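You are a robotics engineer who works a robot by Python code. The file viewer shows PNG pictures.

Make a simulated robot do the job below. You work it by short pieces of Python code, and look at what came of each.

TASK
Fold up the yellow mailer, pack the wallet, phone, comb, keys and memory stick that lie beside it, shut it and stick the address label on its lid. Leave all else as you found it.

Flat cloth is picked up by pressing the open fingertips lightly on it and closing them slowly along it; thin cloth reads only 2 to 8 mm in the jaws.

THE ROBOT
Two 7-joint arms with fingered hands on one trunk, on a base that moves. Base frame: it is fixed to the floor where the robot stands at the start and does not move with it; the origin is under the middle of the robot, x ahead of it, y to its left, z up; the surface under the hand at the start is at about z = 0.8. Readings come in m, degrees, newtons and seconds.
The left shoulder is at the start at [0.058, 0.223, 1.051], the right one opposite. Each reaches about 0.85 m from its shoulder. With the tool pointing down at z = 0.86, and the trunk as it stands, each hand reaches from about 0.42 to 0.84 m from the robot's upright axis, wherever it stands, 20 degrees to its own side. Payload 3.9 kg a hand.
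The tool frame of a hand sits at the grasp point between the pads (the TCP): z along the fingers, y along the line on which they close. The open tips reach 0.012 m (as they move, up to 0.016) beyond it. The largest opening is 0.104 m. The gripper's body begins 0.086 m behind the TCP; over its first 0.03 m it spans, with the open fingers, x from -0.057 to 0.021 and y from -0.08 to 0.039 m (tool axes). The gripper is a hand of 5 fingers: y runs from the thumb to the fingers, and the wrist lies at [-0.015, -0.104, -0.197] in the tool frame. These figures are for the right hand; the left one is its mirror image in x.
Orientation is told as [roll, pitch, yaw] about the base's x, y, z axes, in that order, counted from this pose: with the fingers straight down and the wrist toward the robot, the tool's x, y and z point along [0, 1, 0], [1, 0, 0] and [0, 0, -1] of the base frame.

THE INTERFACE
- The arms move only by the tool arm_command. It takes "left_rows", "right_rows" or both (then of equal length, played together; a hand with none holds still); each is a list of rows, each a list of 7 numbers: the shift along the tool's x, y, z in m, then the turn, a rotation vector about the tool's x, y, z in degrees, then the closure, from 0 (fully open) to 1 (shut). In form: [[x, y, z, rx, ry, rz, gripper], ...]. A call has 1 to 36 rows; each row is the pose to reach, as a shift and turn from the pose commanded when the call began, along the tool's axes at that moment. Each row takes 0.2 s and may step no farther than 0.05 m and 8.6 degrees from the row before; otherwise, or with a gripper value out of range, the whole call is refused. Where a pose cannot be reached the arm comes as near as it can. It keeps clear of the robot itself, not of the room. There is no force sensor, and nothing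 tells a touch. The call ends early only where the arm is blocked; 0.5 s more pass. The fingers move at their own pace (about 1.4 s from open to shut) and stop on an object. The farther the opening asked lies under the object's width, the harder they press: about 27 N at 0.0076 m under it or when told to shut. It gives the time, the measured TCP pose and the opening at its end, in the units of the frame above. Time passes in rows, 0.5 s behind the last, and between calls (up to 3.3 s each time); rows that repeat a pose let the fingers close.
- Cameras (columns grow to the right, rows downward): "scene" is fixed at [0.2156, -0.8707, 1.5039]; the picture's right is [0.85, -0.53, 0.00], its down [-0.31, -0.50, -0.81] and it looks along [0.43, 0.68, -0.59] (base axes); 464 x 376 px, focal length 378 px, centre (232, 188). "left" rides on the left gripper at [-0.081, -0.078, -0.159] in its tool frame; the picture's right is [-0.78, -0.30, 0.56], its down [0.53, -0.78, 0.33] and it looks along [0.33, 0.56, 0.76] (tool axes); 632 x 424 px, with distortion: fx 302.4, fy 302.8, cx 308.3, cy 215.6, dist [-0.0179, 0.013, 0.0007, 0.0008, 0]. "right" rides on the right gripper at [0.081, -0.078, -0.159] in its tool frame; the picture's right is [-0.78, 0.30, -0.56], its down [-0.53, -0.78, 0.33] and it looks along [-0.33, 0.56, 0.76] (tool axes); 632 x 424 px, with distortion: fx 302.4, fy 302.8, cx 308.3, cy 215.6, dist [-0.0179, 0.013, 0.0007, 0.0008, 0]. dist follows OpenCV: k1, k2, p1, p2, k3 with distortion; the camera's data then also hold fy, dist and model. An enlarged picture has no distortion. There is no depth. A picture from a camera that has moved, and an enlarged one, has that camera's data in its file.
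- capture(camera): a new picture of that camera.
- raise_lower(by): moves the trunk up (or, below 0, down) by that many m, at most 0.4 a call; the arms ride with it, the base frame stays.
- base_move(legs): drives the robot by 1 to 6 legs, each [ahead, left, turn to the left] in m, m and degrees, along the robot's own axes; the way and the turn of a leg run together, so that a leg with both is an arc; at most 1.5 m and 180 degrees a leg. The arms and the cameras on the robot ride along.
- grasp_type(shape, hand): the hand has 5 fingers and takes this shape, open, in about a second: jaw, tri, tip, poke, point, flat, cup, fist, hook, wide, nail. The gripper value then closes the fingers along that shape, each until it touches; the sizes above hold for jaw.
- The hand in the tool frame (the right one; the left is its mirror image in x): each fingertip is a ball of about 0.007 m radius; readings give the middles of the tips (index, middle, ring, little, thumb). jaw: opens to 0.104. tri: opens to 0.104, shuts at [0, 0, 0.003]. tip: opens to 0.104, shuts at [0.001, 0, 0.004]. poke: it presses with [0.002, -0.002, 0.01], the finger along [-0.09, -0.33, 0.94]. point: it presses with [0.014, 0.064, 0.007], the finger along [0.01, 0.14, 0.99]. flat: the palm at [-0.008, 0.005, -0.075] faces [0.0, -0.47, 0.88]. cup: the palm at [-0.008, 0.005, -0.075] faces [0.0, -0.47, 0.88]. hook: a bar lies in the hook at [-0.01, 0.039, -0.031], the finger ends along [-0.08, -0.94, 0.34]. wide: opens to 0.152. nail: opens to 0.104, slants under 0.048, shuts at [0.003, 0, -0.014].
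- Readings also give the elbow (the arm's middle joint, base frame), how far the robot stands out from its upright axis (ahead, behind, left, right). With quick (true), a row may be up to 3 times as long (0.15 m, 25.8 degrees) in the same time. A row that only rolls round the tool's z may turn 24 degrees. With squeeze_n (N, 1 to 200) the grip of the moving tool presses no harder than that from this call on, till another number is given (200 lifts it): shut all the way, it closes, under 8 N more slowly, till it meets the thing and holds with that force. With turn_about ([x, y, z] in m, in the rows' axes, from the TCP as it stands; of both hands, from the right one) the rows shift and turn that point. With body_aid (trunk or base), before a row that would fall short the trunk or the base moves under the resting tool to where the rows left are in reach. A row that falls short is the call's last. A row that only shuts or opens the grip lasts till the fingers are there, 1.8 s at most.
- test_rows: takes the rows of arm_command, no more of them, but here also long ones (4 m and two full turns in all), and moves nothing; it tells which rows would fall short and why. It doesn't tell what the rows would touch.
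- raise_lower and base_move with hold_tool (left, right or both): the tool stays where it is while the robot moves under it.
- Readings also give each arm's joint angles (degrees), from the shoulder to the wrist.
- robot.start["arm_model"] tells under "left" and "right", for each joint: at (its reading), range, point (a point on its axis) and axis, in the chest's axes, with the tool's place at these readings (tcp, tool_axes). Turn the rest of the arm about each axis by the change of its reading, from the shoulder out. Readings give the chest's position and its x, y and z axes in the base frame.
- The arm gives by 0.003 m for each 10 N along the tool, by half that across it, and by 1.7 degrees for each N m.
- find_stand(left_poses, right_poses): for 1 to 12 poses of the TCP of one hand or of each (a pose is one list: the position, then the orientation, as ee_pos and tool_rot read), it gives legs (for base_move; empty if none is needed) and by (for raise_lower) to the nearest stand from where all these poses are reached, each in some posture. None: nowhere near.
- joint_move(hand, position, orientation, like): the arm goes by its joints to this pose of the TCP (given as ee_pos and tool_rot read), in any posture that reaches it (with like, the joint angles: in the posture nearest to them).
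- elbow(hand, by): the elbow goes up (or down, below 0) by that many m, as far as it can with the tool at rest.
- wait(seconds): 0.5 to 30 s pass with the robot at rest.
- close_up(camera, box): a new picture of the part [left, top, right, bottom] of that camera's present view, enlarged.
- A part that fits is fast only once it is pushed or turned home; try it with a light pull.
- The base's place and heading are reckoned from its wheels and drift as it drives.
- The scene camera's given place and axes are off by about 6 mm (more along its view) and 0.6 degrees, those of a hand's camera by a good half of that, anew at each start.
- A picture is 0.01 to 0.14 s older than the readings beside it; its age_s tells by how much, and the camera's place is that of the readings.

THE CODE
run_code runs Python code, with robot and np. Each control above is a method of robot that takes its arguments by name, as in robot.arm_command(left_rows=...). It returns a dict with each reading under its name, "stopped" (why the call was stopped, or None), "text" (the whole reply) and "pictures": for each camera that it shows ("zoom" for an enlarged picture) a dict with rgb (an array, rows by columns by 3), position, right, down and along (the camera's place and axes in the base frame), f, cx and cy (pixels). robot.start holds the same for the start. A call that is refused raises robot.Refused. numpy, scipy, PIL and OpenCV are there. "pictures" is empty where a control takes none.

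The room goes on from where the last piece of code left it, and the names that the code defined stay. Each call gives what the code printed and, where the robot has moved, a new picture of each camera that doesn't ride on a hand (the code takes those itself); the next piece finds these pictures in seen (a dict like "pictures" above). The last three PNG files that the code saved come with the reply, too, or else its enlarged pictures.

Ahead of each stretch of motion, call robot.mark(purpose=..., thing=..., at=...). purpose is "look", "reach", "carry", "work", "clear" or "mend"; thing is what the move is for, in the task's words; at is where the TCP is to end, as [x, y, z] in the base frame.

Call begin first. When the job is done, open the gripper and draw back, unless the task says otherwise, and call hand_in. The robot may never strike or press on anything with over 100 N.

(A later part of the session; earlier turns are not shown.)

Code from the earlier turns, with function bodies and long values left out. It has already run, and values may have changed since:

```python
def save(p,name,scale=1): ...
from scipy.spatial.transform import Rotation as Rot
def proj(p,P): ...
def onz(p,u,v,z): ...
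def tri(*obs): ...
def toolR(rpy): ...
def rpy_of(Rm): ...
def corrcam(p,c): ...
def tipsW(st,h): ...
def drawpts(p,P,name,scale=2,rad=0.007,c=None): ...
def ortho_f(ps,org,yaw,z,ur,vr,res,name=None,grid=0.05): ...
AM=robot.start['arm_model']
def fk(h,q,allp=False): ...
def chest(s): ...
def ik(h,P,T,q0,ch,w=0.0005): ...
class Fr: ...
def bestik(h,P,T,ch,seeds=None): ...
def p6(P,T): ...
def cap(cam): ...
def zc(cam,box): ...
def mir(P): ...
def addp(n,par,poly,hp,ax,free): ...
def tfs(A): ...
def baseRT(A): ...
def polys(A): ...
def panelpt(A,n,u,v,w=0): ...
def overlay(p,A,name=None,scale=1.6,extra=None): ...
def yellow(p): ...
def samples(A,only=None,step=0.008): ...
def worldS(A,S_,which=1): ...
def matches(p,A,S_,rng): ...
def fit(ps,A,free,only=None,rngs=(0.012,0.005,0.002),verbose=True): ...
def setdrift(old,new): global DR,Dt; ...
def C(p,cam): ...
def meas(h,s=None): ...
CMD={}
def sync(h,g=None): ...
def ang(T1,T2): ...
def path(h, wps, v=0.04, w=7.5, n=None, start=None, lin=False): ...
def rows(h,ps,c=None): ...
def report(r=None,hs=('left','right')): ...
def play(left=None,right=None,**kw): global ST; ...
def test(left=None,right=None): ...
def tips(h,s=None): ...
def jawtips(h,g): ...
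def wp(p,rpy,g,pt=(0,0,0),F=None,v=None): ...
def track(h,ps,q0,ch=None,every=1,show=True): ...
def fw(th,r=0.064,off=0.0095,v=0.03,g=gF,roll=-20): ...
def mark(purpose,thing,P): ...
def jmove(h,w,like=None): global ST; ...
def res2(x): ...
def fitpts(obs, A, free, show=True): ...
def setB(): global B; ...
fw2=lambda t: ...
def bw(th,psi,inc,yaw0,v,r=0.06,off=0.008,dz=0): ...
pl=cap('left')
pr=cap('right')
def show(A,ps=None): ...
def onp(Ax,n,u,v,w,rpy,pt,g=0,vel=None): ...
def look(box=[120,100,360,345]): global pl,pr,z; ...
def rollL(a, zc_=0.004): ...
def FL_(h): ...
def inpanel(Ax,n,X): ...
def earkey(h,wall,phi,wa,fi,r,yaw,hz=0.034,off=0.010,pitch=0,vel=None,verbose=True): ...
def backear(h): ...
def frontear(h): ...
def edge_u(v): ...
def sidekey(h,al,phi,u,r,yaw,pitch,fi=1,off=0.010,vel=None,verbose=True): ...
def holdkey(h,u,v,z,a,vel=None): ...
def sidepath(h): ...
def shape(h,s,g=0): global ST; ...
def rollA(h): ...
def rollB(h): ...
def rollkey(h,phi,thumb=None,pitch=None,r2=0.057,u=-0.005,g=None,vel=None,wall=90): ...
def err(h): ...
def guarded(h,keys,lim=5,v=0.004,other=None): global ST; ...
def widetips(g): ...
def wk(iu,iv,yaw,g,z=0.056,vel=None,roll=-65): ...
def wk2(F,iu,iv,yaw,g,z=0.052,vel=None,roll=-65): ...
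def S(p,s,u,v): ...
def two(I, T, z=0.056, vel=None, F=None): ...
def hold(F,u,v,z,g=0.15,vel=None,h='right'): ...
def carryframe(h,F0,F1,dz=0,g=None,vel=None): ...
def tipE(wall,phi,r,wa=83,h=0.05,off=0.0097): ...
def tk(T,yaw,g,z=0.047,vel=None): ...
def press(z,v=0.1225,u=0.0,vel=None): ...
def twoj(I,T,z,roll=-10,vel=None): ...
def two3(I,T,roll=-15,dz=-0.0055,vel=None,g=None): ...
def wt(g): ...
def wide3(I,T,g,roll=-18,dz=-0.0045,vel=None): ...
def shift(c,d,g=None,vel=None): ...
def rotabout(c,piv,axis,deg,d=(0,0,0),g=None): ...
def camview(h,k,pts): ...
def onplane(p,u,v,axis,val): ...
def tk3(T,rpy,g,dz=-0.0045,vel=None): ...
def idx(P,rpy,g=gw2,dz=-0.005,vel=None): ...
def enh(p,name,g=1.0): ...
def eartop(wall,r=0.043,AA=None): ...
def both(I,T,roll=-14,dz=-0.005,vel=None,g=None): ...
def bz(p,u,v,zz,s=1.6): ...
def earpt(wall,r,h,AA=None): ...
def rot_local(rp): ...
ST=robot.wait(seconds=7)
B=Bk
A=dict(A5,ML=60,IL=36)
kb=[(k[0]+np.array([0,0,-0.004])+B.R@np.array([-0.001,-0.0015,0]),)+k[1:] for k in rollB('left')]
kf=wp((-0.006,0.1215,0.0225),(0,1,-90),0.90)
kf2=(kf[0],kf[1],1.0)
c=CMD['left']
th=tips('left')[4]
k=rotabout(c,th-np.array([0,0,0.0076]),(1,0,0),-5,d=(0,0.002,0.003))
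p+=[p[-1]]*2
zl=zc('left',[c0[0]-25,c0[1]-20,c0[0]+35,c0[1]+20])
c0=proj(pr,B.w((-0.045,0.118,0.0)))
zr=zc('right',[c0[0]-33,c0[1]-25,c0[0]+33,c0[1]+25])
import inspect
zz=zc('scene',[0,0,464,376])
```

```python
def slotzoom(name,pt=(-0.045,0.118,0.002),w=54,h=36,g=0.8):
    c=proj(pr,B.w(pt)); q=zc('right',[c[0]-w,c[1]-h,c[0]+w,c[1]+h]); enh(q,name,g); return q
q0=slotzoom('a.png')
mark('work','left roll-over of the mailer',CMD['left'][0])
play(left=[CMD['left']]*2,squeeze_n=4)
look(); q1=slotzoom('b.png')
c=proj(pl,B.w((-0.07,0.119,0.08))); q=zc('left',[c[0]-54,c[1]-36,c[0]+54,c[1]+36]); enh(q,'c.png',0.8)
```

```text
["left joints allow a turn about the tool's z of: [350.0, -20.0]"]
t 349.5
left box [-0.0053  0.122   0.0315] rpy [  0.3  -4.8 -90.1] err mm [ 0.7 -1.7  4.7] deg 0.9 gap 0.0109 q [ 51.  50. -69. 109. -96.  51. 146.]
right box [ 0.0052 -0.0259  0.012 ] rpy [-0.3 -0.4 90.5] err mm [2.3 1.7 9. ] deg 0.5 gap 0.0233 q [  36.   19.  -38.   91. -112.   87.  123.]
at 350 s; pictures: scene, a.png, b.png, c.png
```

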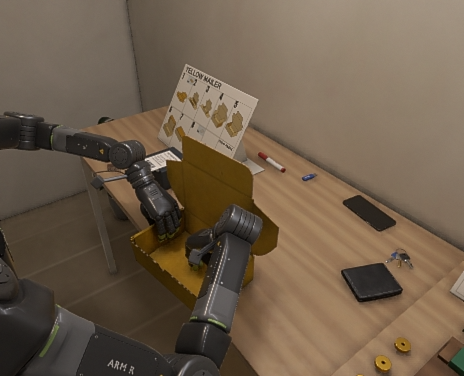

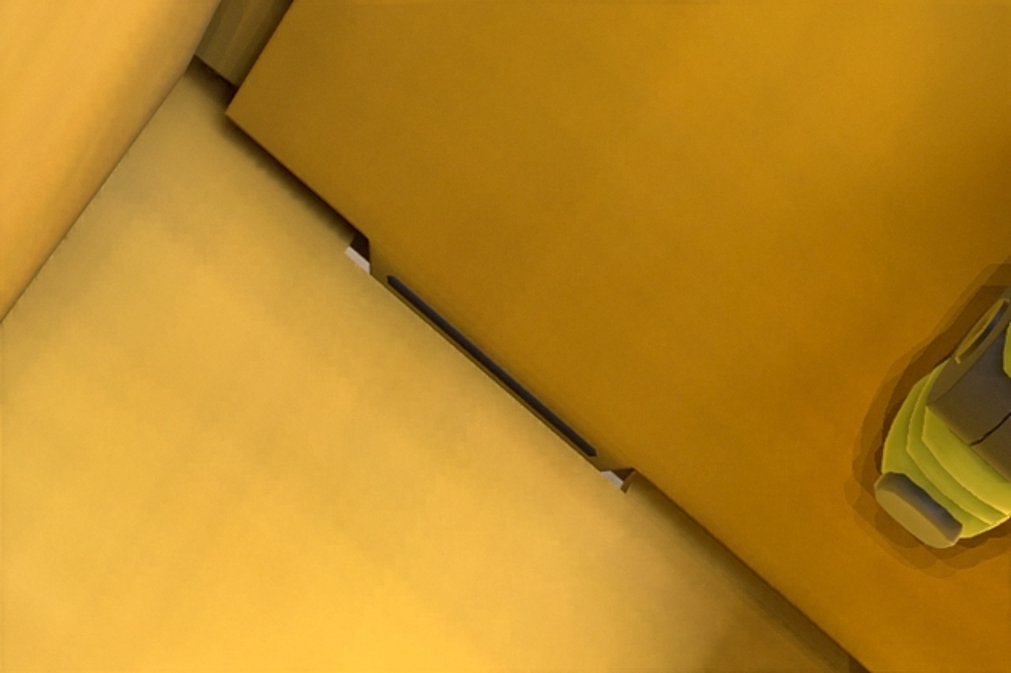

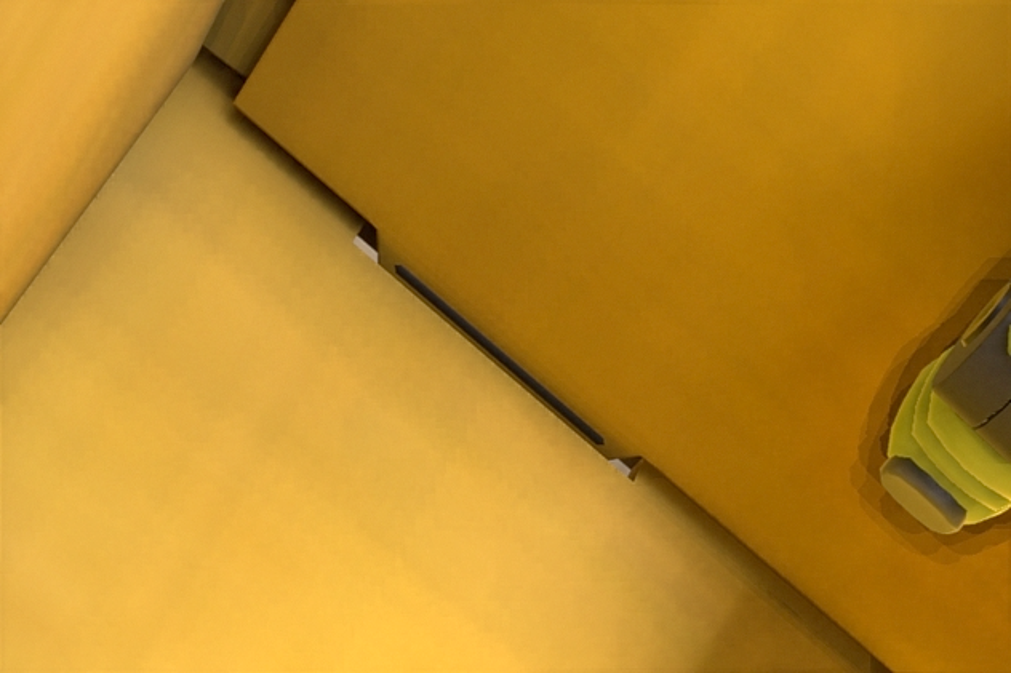

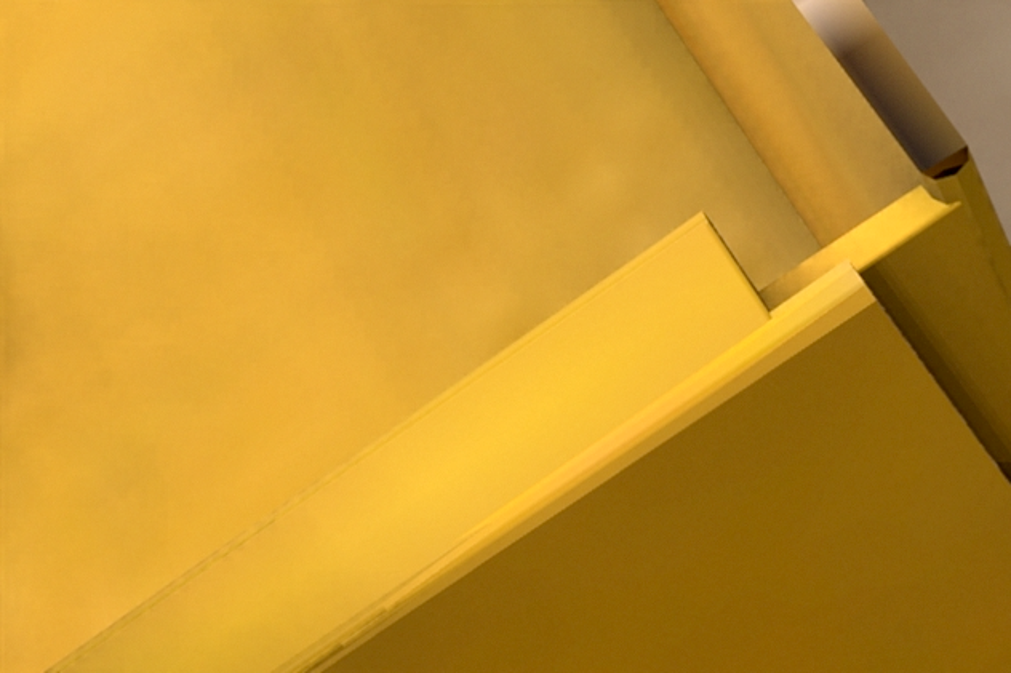

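```python
c=CMD['left']
play(left=[(c[0],c[1],0.86),(c[0],c[1],0.82)],squeeze_n=200)
look(); q1=slotzoom('b.png'); enh(pr,'a.png',0.8)
c=proj(pl,B.w((-0.07,0.119,0.08))); q=zc('left',[c[0]-54,c[1]-36,c[0]+54,c[1]+36]); enh(q,'c.png',0.8)
print(B.b(tips('left')))
```

```text
["left joints allow a turn about the tool's z of: [350.0, -20.0]"]
t 351.5
left box [-0.0055  0.1227  0.0328] rpy [  0.4  -4.9 -89.9] err mm [ 0.5 -1.1  6. ] deg 1.0 gap 0.0205 q [ 51.  50. -69. 110. -96.  51. 146.]
right box [ 0.0053 -0.0255  0.012 ] rpy [-0.3 -0.3 90.3] err mm [2.4 2.2 9. ] deg 0.4 gap 0.0251 q [  36.   19.  -38.   91. -112.   87.  123.]
[[-0.0122  0.1054  0.0302]
 [ 0.0059  0.1076  0.0305]
 [ 0.0214  0.1053  0.0348]
 [ 0.0376  0.1054  0.0465]
 [-0.0058  0.1393  0.0291]]
at 352 s; pictures: scene, b.png, a.png, c.png
```

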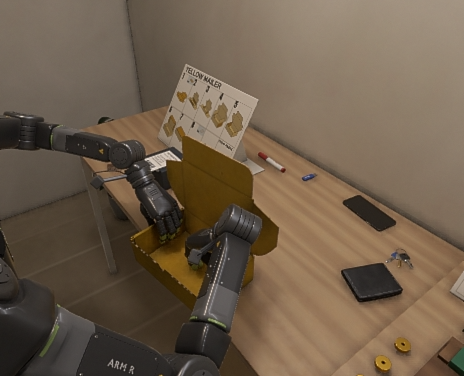

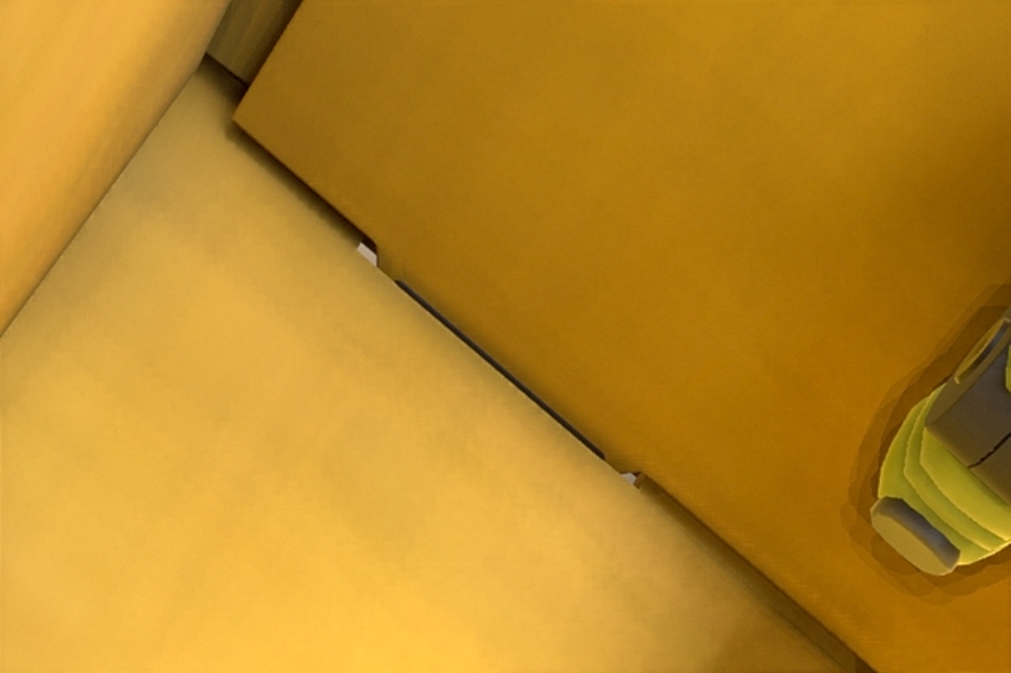

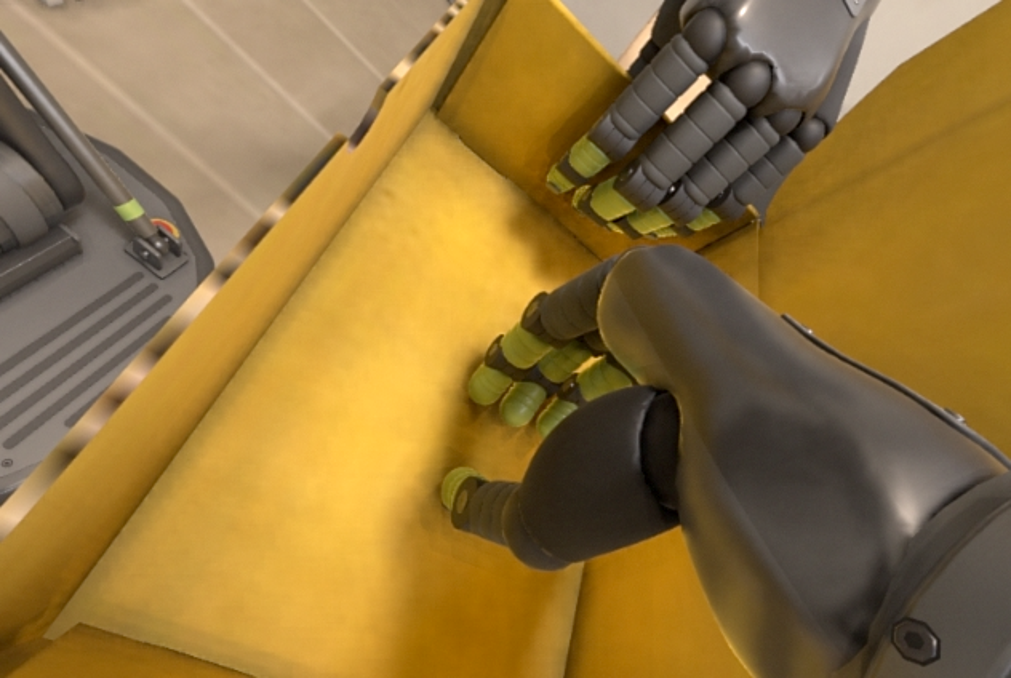

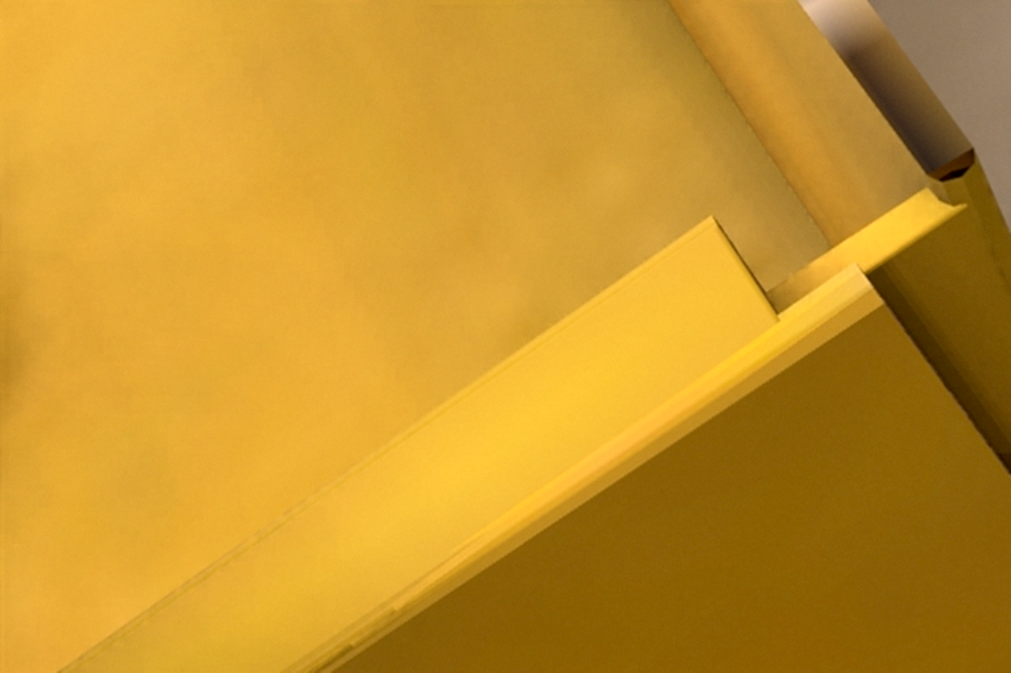

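```python
z1=zc('scene',[330,240,426,318]); save(z1,'a.png',2)
z2=zc('scene',[290,160,410,257]); save(z2,'b.png',2)
z3=zc('scene',[70,100,190,197]); save(z3,'c.png',2)
print(z1['rgb'].shape,z2['rgb'].shape)
```

```text
(376, 464, 3) (376, 464, 3)
at 352 s; pictures: a.png, b.png, c.png
```

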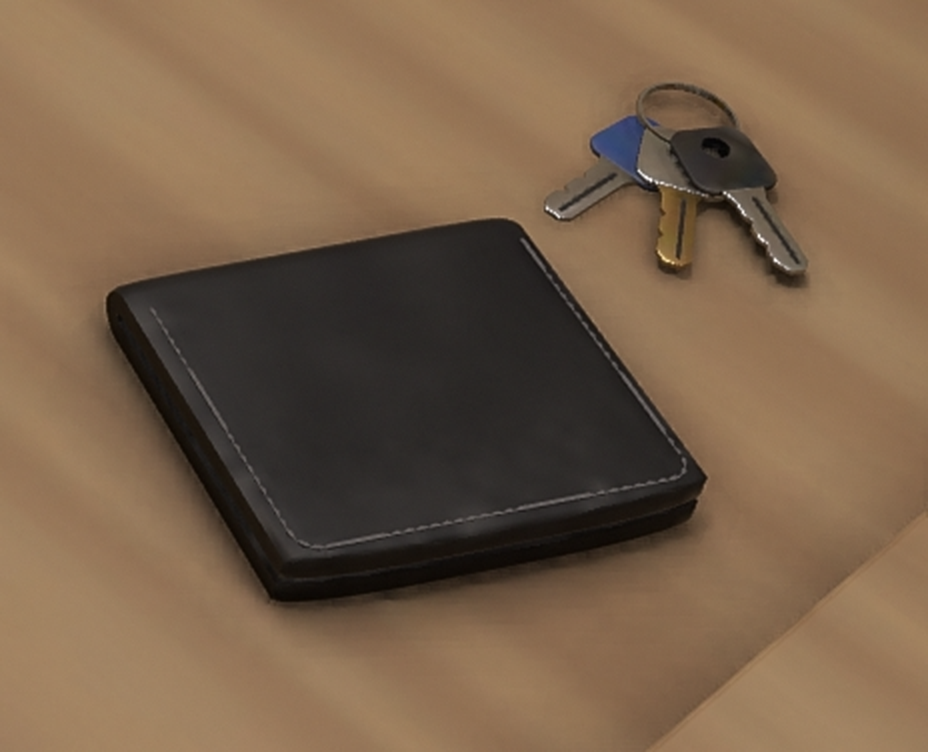

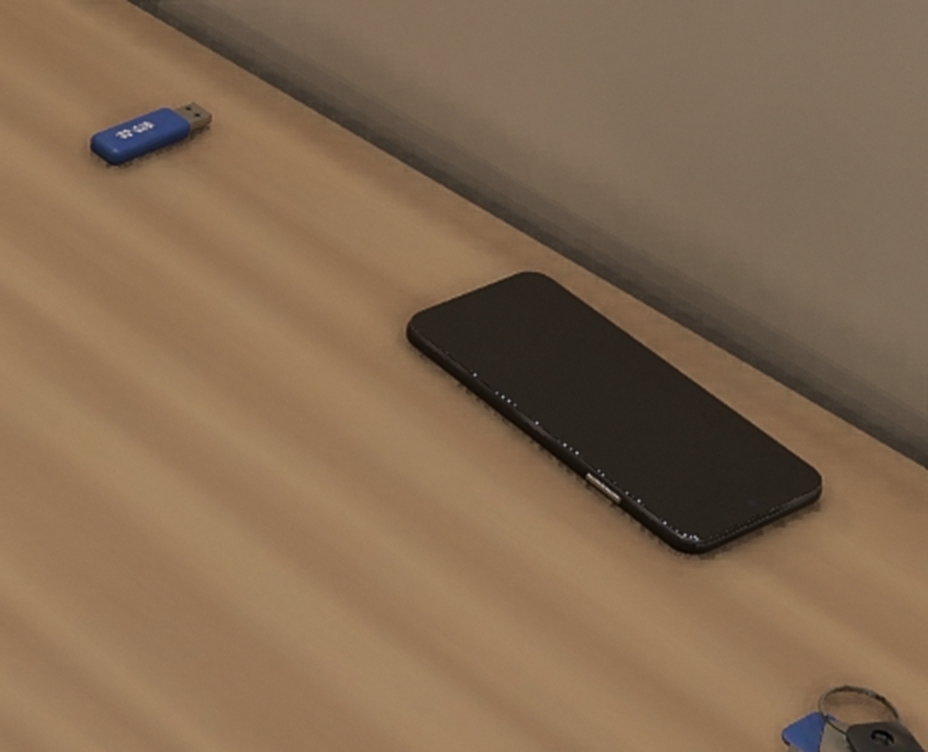

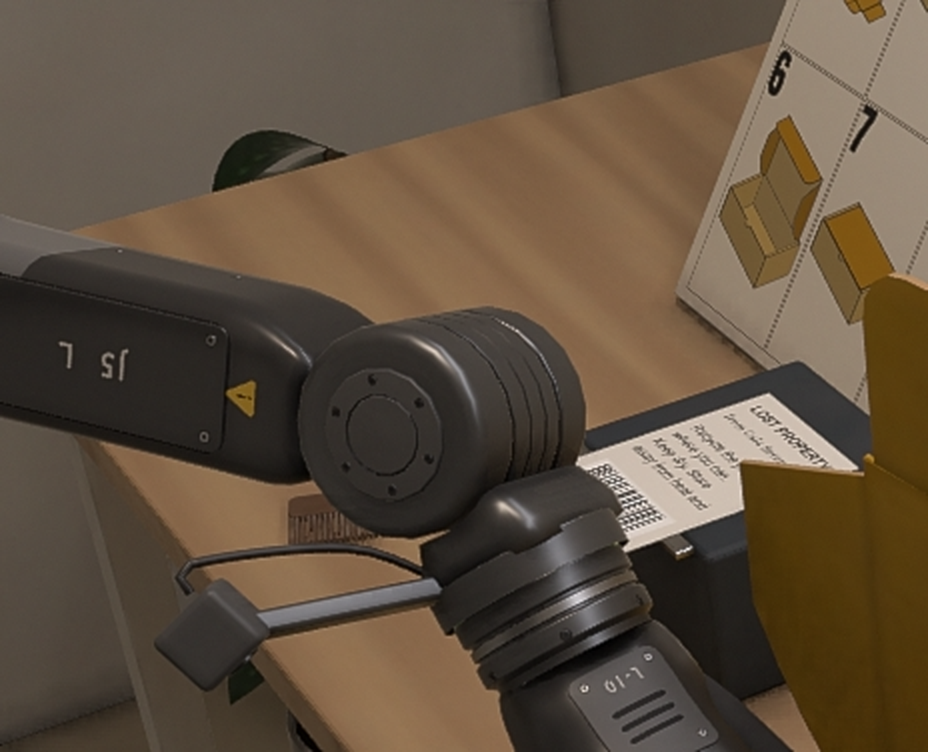

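```python
print(ST['text'])
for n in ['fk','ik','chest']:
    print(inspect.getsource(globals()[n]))
ZT=0.802
def oz(p,x,y,zv,s=2): return onz(p,(x+0.5)/s-0.5,(y+0.5)/s-0.5,zv)
print('wallet top',[np.round(oz(z1,x,y,ZT+0.018),3) for x,y in [(118,288),(518,218),(706,476),(285,562)]])
print('wallet bottom',[np.round(oz(z1,x,y,ZT+0.001),3) for x,y in [(110,325),(272,600),(694,520)]])
print('keys',[np.round(oz(z1,x,y,ZT+zz_),3) for x,y,zz_ in [(552,213,.002),(672,266,.004),(797,272,.006),(592,146,.002),(776,180,.008),(688,110,.005),(715,160,.008),(680,165,.005)]])
print('phone',[np.round(oz(z2,x,y,ZT+0.008),3) for x,y in [(400,323),(532,265),(832,483),(692,548)]])
print('stick',[np.round(oz(z2,x,y,ZT+0.008),3) for x,y in [(90,140),(110,156),(190,125),(168,107),(194,102),(211,116)]])
print('wall line',[np.round(oz(z2,x,y,ZT),3) for x,y in [(125,0),(928,470)]])
```

```text
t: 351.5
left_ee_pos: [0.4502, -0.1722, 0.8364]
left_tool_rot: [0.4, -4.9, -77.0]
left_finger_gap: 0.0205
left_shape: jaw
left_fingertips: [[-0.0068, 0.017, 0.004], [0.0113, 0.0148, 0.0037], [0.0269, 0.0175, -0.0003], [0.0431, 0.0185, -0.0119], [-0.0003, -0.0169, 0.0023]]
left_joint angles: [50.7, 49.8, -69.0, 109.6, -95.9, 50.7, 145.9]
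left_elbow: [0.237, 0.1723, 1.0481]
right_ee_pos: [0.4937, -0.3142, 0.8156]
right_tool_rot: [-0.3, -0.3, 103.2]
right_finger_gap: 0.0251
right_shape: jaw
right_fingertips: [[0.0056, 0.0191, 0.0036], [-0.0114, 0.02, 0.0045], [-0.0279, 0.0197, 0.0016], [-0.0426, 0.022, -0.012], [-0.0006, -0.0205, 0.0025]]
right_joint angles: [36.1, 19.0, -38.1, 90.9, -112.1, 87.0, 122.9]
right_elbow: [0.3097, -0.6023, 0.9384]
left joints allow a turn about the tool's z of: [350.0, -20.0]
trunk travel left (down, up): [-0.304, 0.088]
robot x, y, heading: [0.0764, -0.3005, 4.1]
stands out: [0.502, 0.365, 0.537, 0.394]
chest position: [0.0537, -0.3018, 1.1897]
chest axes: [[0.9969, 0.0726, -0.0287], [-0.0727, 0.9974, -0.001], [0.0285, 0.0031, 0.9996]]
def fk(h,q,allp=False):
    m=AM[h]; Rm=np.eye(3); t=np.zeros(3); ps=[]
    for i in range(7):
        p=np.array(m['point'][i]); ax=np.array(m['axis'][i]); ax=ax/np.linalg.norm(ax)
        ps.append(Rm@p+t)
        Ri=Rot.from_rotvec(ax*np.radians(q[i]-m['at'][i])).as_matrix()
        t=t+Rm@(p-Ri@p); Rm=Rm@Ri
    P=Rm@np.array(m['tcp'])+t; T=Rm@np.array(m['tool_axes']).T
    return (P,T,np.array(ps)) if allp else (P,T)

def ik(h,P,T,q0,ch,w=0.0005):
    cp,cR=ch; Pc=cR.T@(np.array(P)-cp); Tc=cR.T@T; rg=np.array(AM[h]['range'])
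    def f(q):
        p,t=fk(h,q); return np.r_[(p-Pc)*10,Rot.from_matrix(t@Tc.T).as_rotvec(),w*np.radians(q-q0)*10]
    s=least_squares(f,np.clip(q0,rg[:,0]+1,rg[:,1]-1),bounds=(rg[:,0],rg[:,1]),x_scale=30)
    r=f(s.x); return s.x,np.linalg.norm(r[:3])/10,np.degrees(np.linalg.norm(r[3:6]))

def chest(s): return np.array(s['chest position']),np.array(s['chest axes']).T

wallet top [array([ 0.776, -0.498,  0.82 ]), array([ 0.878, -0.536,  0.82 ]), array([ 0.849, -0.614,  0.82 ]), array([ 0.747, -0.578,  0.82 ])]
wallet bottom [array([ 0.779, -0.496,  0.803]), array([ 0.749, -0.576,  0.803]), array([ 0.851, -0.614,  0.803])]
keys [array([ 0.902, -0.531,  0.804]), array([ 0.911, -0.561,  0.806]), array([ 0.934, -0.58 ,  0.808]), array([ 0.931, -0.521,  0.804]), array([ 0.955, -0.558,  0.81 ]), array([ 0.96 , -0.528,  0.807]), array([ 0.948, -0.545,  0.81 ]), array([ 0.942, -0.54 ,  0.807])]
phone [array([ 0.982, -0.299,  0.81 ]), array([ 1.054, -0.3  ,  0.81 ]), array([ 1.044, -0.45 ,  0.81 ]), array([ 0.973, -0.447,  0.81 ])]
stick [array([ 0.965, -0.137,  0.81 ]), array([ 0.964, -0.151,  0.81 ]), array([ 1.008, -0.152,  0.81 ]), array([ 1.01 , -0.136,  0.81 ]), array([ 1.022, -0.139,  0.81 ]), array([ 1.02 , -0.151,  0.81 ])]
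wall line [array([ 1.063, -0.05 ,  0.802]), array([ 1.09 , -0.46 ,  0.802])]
at 352 s; pictures: none, as the robot has not moved
```

```python
z4=zc('scene',[140,50,300,180]); save(z4,'a.png',2)
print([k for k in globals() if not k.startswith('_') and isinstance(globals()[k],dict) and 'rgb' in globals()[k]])
ps0={k:C(v,k) for k,v in robot.start['pictures'].items()} 
print(ps0.keys())
for k,n in (('scene','b.png'),('left','c.png')):
    if k in ps0: save(ps0[k],n,1.6)
```

```text
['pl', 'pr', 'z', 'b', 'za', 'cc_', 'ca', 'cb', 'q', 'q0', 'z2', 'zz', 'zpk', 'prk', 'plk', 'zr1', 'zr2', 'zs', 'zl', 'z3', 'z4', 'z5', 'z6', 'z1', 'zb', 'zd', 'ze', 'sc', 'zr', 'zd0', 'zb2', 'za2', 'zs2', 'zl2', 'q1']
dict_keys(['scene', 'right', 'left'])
at 352 s; pictures: a.png, b.png, c.png
```

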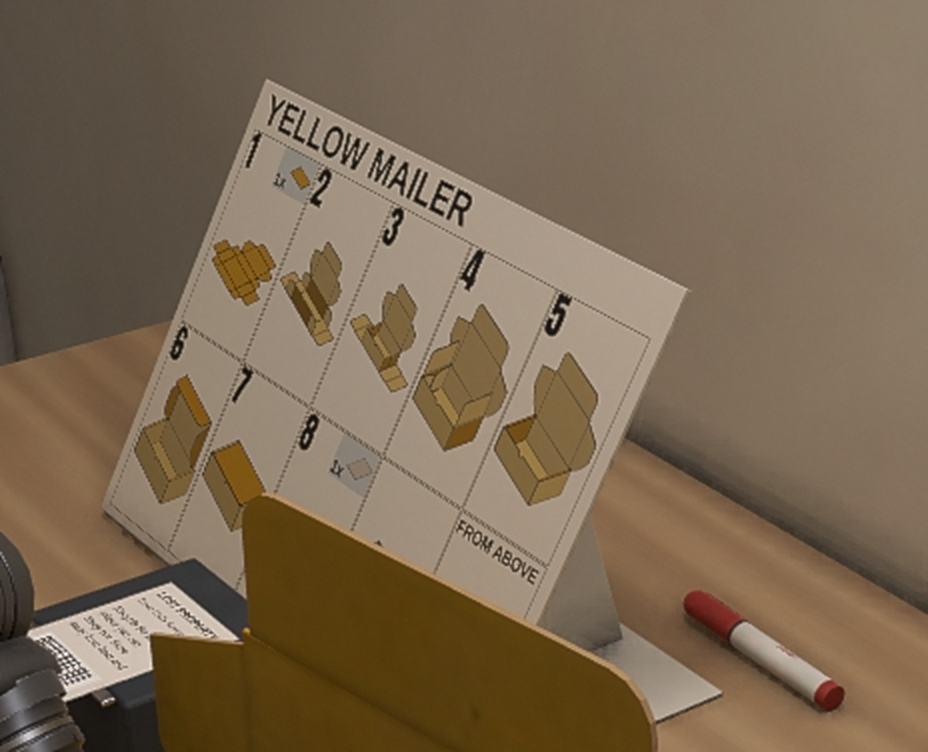

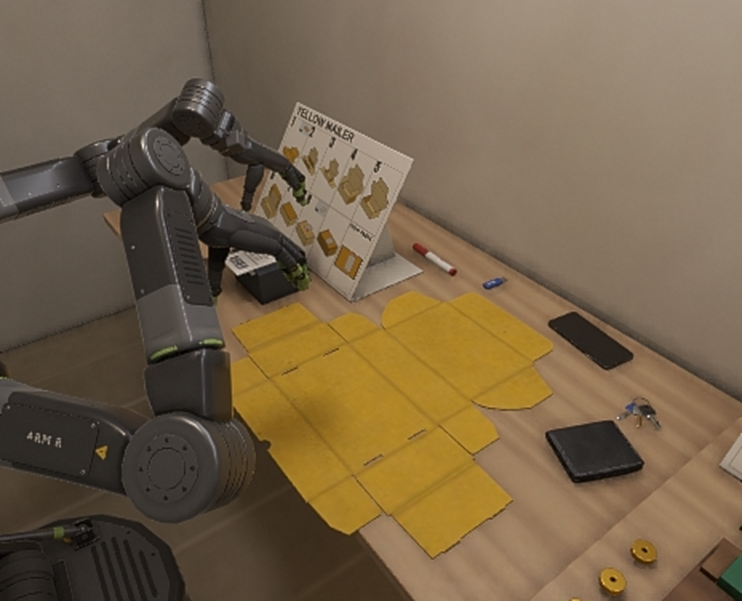

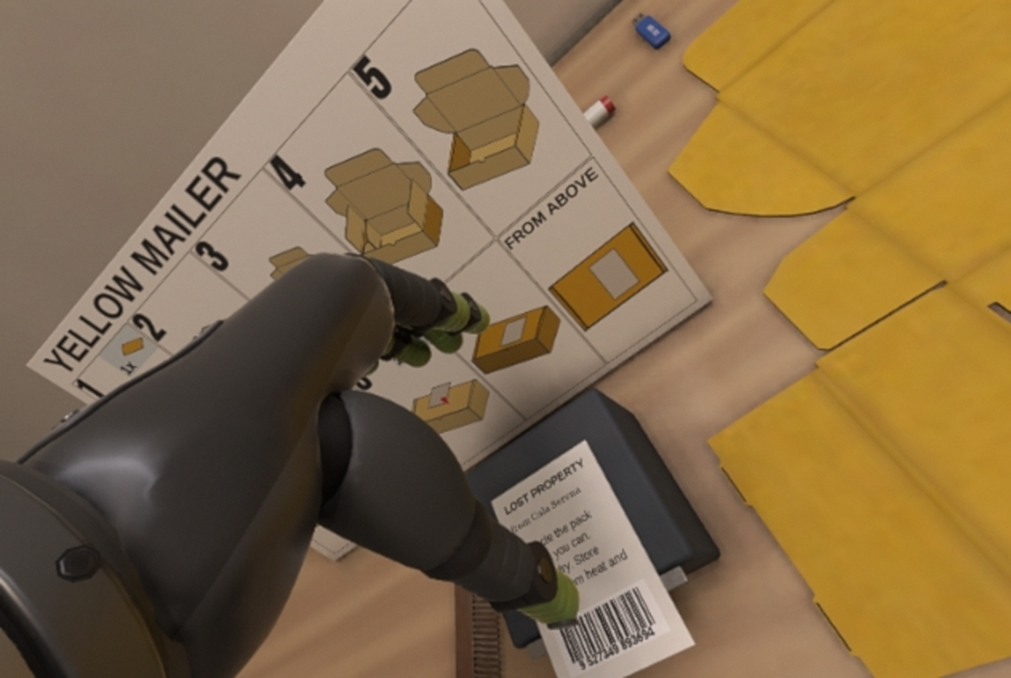

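```python
def px(x,y,s): return ((x+0.5)/s-0.5,(y+0.5)/s-0.5)
L0=ps0['left']; S0=ps0['scene']
cTL,e=tri((z4,*px(266,80,2)),(L0,*px(27,365,1.6))); print(cTL,e)
cBL,e=tri((z4,*px(103,512,2)),(L0,*px(333,560,1.6))); print(cBL,e)
cBR,e=tri((S0,*px(351,300,1.6)),(L0,*px(711,299,1.6))); print(cBR,e)
cTR=cBR+cTL-cBL; print(cTR,proj(z4,cTR)*2)
print('foot',oz(z4,722,693,0.804),'marker',oz(z4,690,600,0.81),oz(z4,835,698,0.81))
print('stick',tri((z2,*px(140,132,2)),(L0,*px(653,30,1.6))))
print('comb',onz(L0,*px(458,590,1.6),0.805),onz(L0,*px(458,677,1.6),0.805),onz(L0,*px(500,677,1.6),0.805),oz(z3,290,497,0.805),oz(z3,290,543,0.805))
print('disp',[np.round(onz(L0,*px(x,y,1.6),0.872),3) for x,y in [(595,392),(690,563),(513,645),(468,472)]])
```

```text
[0.8416 0.4199 1.0566] [0.002, 0.002]
[0.6869 0.4073 0.7884] [0.0034, 0.0034]
[ 0.7114 -0.0288  0.8013] [0.0036, 0.0036]
[ 0.8661 -0.0162  1.0696] [688.8238 268.8597]
foot [ 0.8974 -0.0252  0.804 ] marker [0.9385 0.0641 0.81  ] [ 0.9439 -0.0722  0.81  ]
stick (array([ 0.9953, -0.1355,  0.8013]), [0.0006, 0.0006])
comb [0.6016 0.252  0.805 ] [0.5461 0.271  0.805 ] [0.5365 0.2344 0.805 ] [0.4567 0.296  0.805 ] [0.4448 0.2586 0.805 ]
disp [array([0.658, 0.064, 0.872]), array([0.551, 0.059, 0.872]), array([0.548, 0.174, 0.872]), array([0.655, 0.171, 0.872])]
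at 352 s; pictures: none, as the robot has not moved
```

```python
def chmodel(x,y,hd,r):
    k=r/0.13; p=np.array([0.021+(-0.0227-0.021)*k,0,1.057+(1.19-1.057)*k]); pit=9.8+(1.65-9.8)*k
    Rz=Rot.from_euler('z',hd,degrees=True).as_matrix()
    return np.array([x,y,0])+Rz@p, Rz@Rot.from_euler('y',pit,degrees=True).as_matrix()
def polypts(P,d=0.012):
    P=np.array(P); c=P.mean(0); out=[]
    for a,b in zip(P,np.roll(P,-1,0)):
        n=max(2,int(np.linalg.norm(b-a)/d))
        for t in np.linspace(0,1,n,endpoint=False):
            e=a+(b-a)*t
            for s_ in (1,0.75,0.5,0.25): out.append(c+(e-c)*s_)
    return np.array(out)
CARD=polypts([cBL,cBR,cTR,cTL],0.02)
def boxcloud(Ax,names=('Lid','T','DL','DR','B','F','SL','SR')):
    p=polys(Ax); return np.concatenate([polypts(p[n]) for n in names])
def segd(X,a,b):
    d=b-a; t=np.clip((X-a)@d/(d@d),0,1); return np.linalg.norm(X-a-t[:,None]*d,axis=1).min()
def armcaps(h,q,ch):
    P,T,J=fk(h,q,True); J=ch[0]+J@ch[1].T; P=ch[0]+ch[1]@P; T=ch[1]@T; s=1 if h=='right' else -1
    tw=lambda x,y,z_:P+T@np.array([s*x,y,z_])
    return [('up',J[1],J[3],0.06),('fore',J[3],J[4],0.05),('fore2',J[4],J[5],0.048),('wr',J[5],J[6],0.045),('hand',J[6],tw(-0.017,-0.02,-0.11),0.043),('cam',tw(0.081,-0.078,-0.159),tw(0.0,-0.08,-0.165),0.022)]
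def clear(h,q,ch,X):
    d=[(segd(X,a,b)-r,n) for n,a,b,r in armcaps(h,q,ch)]; m=min(d); return round(float(m[0]),3),m[1]
def sols(h,P,T,ch,seeds):
    out=[]
    for s_ in seeds:
        q,ep,er=ik(h,P,T,np.array(s_,float),ch); rg=np.array(AM[h]['range'])
        if ep<0.002 and er<1: out.append(q)
    return out
seedA=[[36,19,-38,91,-112,87,123],[80,50,-70,70,-90,60,140],[100,70,-80,60,-70,50,140]]
seedB=[[a,b,c,d,e+180,-f,g-180] for a,b,c,d,e,f,g in seedA]+[[95,20,-56,88,50,-101,52]]
def W(p,rpy): return np.array(p,float),toolR(rpy)
picks={'wallet':('right',W((0.813,-0.556,0.812),(0,0,70))),'keys':('right',W((0.945,-0.54,0.812),(0,0,110))),'phone':('right',W((1.013,-0.374,0.812),(0,0,-3))),
 'stickR':('right',W((0.988,-0.142,0.812),(0,0,85))),'stickR30':('right',W((0.988,-0.142,0.812),(30,0,85))),'stickL':('left',W((0.988,-0.142,0.812),(0,0,-90))),'stickL30':('left',W((0.988,-0.142,0.812),(-25,0,-90))),'comb':('left',W((0.53,0.255,0.812),(0,0,-109)))}
print(toolR((30,0,85))[:,2],toolR((-25,0,-90))[:,2])
def survey(bx,st):
    Ax=dict(A,x=bx[0],y=bx[1],yaw=bx[2]); X=np.r_[boxcloud(Ax),CARD]; ch=chmodel(*st); F=Fr(bx[0],bx[1],bx[2],A['z'])
    pk=dict(picks); pk['inR90']=('right',F.pose((0,-0.05,0.015),(0,0,90),(0,0,0))); pk['inR0']=('right',F.pose((0.015,0,0.015),(0,0,0),(0,0,0))); pk['inL']=('left',F.pose((0,0.02,0.015),(0,0,-90),(0,0,0)))
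    print('box',bx,'stand',st)
    for n,(h,(P,T)) in pk.items():
        ss=sols(h,P,T,ch,seedA+seedB)
        print('  ',n,[(clear(h,q,ch,X),int(q[3]),int(q[5]),int(q[6])) for q in ss][:5])
survey((0.60,-0.26,4),(0.24,-0.30,4,0.13))
```

```text
[-0.4981  0.0436 -0.866 ] [-0.4226 -0.     -0.9063]
box (0.6, -0.26, 4) stand (0.24, -0.3, 4, 0.13)
   wallet [((0.144, 'cam'), 58, 79, 113), ((0.144, 'cam'), 58, 60, 113), ((0.144, 'cam'), 58, 54, 110), ((0.144, 'cam'), 58, -79, -66), ((0.144, 'cam'), 58, -60, -66)]
   keys []
   phone []
   stickR []
   stickR30 []
   stickL []
   stickL30 []
   comb [((0.145, 'hand'), 57, 109, 50), ((0.145, 'hand'), 57, 93, 46), ((0.145, 'hand'), 57, 89, 44), ((0.145, 'hand'), 57, -109, -129), ((0.145, 'hand'), 57, -93, -133)]
   inR90 [((0.015, 'fore2'), 106, 84, 138), ((0.015, 'fore2'), 106, 51, 150), ((0.015, 'fore2'), 106, 40, 152), ((0.014, 'fore2'), 106, -84, -41), ((0.014, 'fore2'), 106, -51, -29)]
   inR0 [((0.04, 'hand'), 112, -88, 105), ((0.04, 'hand'), 112, -80, 118), ((0.04, 'hand'), 112, -93, 35), ((0.04, 'hand'), 112, -99, 72), ((0.04, 'hand'), 112, -96, 86)]
   inL [((0.015, 'fore2'), 106, 85, 138), ((0.015, 'fore2'), 106, 51, 151), ((0.015, 'fore2'), 106, 40, 153), ((0.015, 'fore2'), 106, -85, -41), ((0.015, 'fore2'), 106, -51, -28)]
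at 352 s; pictures: none, as the robot has not moved
```

```python
def fs(left=None,right=None):
    kw={}
    if left: kw['left_poses']=[[float(v) for v in list(P)+list(rpy_of(T))] for P,T in left]
    if right: kw['right_poses']=[[float(v) for v in list(P)+list(rpy_of(T))] for P,T in right]
    r=robot.find_stand(**kw); print(r['text'])
picks['stickR30']=('right',W((0.988,-0.142,0.812),(-30,0,85))); picks['stickL30']=('left',W((0.988,-0.142,0.812),(30,0,-90)))
for n,(h,p) in picks.items():
    print(n); fs(**{h:[p]})
print('all'); fs(right=[picks[k][1] for k in('wallet','keys','phone')]+[W((0.62,-0.26,0.82),(0,0,4))],left=[picks[k][1] for k in('comb','stickL30')])
print(robot.start['text'][:2500])
```

```text
wallet
legs: [[0.225, -0.075, 0.0]]
by: 0.0
keys
legs: [[0.225, -0.075, 0.0], [0.0, 0.0, 30.0]]
by: -0.1
phone
legs: [[0.225, 0.0, 0.0], [0.0, 0.0, 15.0]]
by: -0.1
stickR
legs: [[0.3, 0.3, 0.0], [0.0, 0.0, 30.0]]
by: 0.0
stickR30
legs: [[0.225, 0.15, 0.0], [0.0, 0.0, 15.0]]
by: -0.1
stickL
legs: [[0.225, 0.15, 0.0], [0.0, 0.0, -60.0]]
by: -0.1
stickL30
legs: [[0.225, 0.075, 0.0], [0.0, 0.0, -30.0]]
by: -0.1
comb
legs: [[0.075, 0.075, 0.0]]
by: -0.2
all
legs: None
by: None
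t: 0.0
left_ee_pos: [0.6071, 0.0782, 0.9922]
left_tool_rot: [0.1, 0.2, 0.0]
left_finger_gap: 0.1037
left_shape: jaw
left_fingertips: [[-0.0056, 0.0585, 0.003], [0.0105, 0.0591, 0.0036], [0.0272, 0.0601, -0.0009], [0.0428, 0.0572, -0.0189], [0.0, -0.0596, 0.0017]]
left_joint angles: [94.8, 20.0, -56.5, 87.7, 49.6, -101.4, 51.7]
left_elbow: [0.3706, 0.3193, 1.0367]
right_ee_pos: [0.4414, -0.2312, 1.0496]
right_tool_rot: [0.0, 0.1, 0.0]
right_finger_gap: 0.1034
right_shape: jaw
right_fingertips: [[0.0057, 0.0582, 0.0034], [-0.0113, 0.0595, 0.0036], [-0.0286, 0.0588, -0.0003], [-0.0428, 0.0569, -0.0194], [-0.0002, -0.0589, 0.0026]]
right_joint angles: [95.8, 50.5, -41.0, 121.8, -104.5, 115.1, -122.8]
right_elbow: [0.2767, -0.4675, 1.0497]
trunk travel left (down, up): [-0.175, 0.216]
robot x, y, heading: [-0.0037, -0.001, -0.0]
stands out: [0.684, 0.423, 0.396, 0.547]
chest position: [0.0208, -0.0005, 1.0569]
chest axes: [[0.9856, 0.0001, -0.1689], [0.0, 1.0, 0.0009], [0.1689, -0.0009, 0.9856]]
at 352 s; pictures: scene
```

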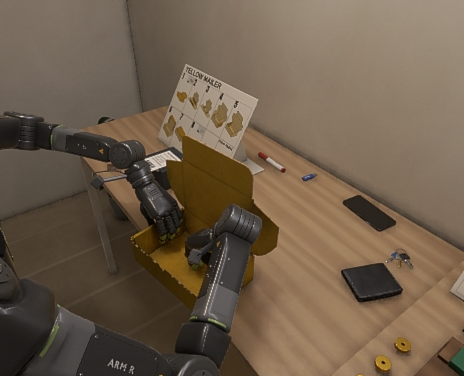

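```python
look()
za=zc('left',[430,60,632,424]); save(za,'a.png',1.5)
zb=zc('right',[0,0,240,330]); save(zb,'b.png',1.5)
zs=zc('scene',[0,160,260,376]); enh(zs,'c.png',0.6)
print(za['rgb'].shape,zb['rgb'].shape)
```

```text
(421, 632, 3) (421, 632, 3)
at 352 s; pictures: a.png, b.png, c.png
```

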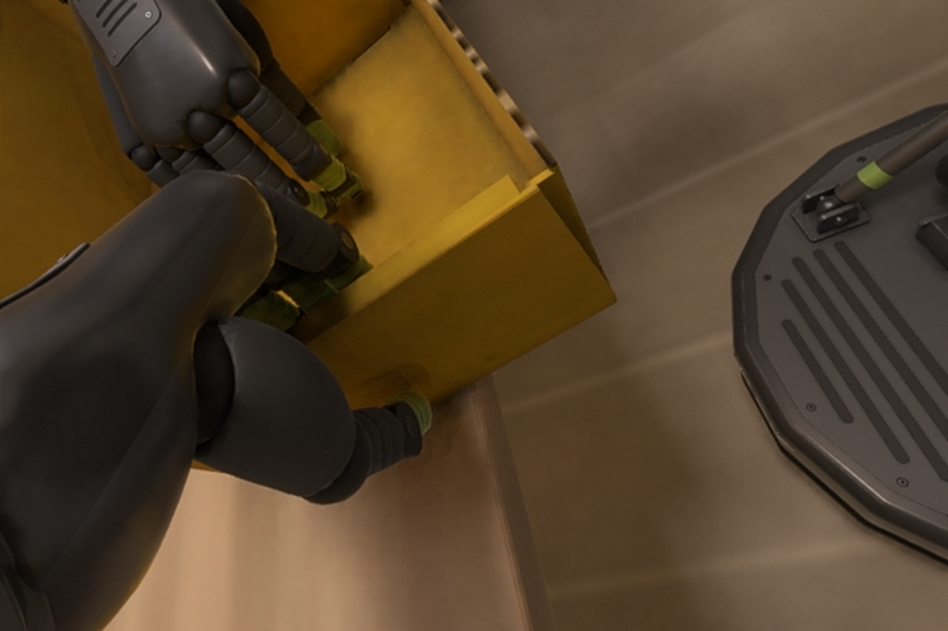

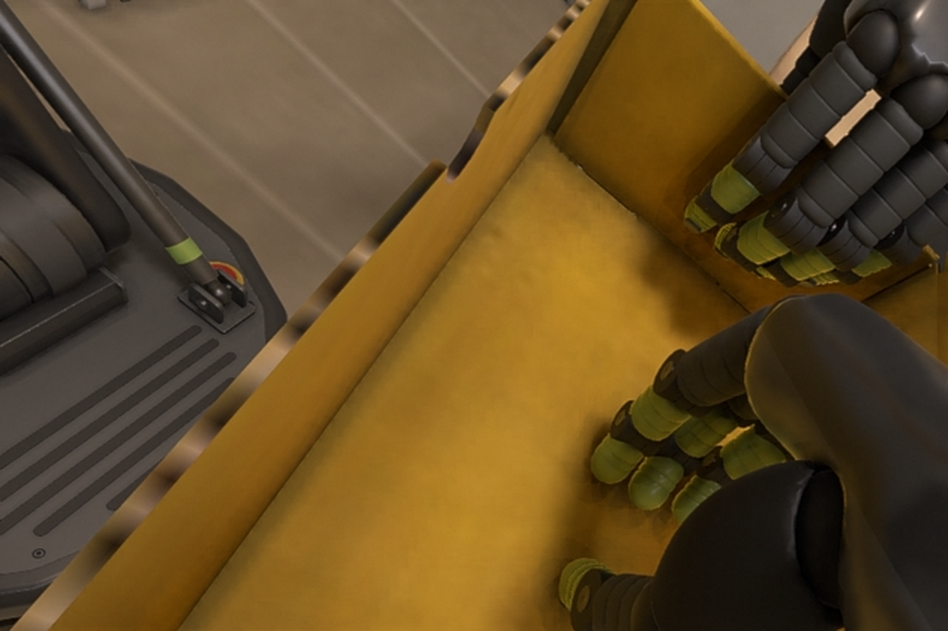

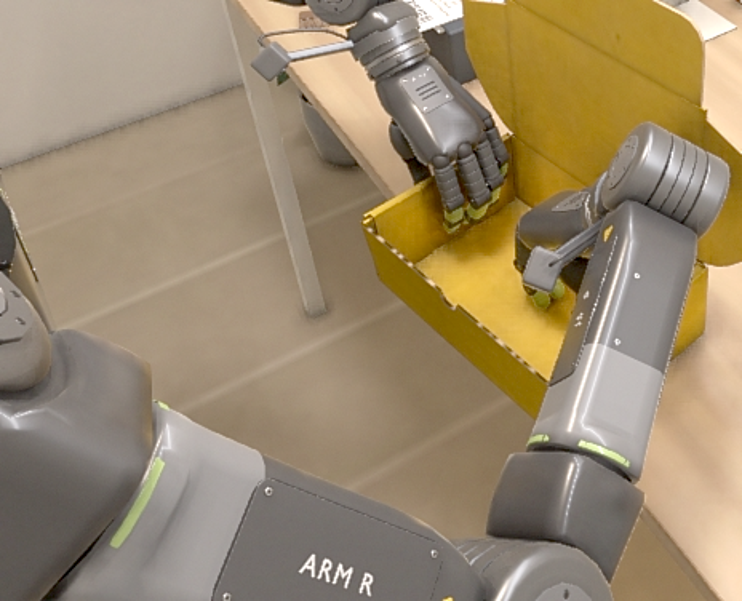

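```python
RB=Fr(0.0764,-0.3005,4.1,0)
for zz_ in (0.15,0.22,0.3):
    print(zz_,[np.round(RB.b(onz(za,*px(x,y,1.5),zz_))[:2],2).tolist() for x,y in [(947,104),(835,146),(765,205),(733,272),(735,352),(778,445),(870,525),(947,562),(830,215),(767,278),(811,407)]])
    print('   ',[np.round(RB.b(onz(zb,*px(x,y,1.5),zz_))[:2],2).tolist() for x,y in [(165,175),(240,235),(287,320),(215,305),(38,553)]])
print('leg foot',onz(zs,*px(316,314,1.6),0.0))
zs=zc('scene',[0,0,464,376]); 
print([k for k in ('za2','zs2','zb2','zl2','sc')])
```

```text
0.15 [[-0.11, -0.3], [0.01, -0.31], [0.12, -0.26], [0.2, -0.18], [0.25, -0.07], [0.26, 0.05], [0.22, 0.15], [0.17, 0.19], [0.07, -0.21], [0.17, -0.16], [0.21, 0.02]]
    [[-0.1, 0.3], [0.01, 0.3], [0.13, 0.25], [0.06, 0.2], [0.16, -0.12]]
0.22 [[-0.08, -0.26], [0.03, -0.27], [0.13, -0.23], [0.21, -0.15], [0.25, -0.05], [0.26, 0.06], [0.22, 0.15], [0.18, 0.19], [0.08, -0.18], [0.18, -0.13], [0.21, 0.03]]
    [[-0.06, 0.26], [0.04, 0.26], [0.15, 0.22], [0.09, 0.17], [0.18, -0.12]]
0.3 [[-0.04, -0.21], [0.06, -0.22], [0.15, -0.18], [0.22, -0.12], [0.26, -0.03], [0.26, 0.07], [0.23, 0.16], [0.19, 0.19], [0.11, -0.14], [0.19, -0.1], [0.22, 0.05]]
    [[-0.02, 0.22], [0.07, 0.22], [0.17, 0.18], [0.12, 0.14], [0.2, -0.12]]
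leg foot [0.4228 0.5823 0.    ]
['za2', 'zs2', 'zb2', 'zl2', 'sc']
at 352 s; pictures: 927_zoom.png
```

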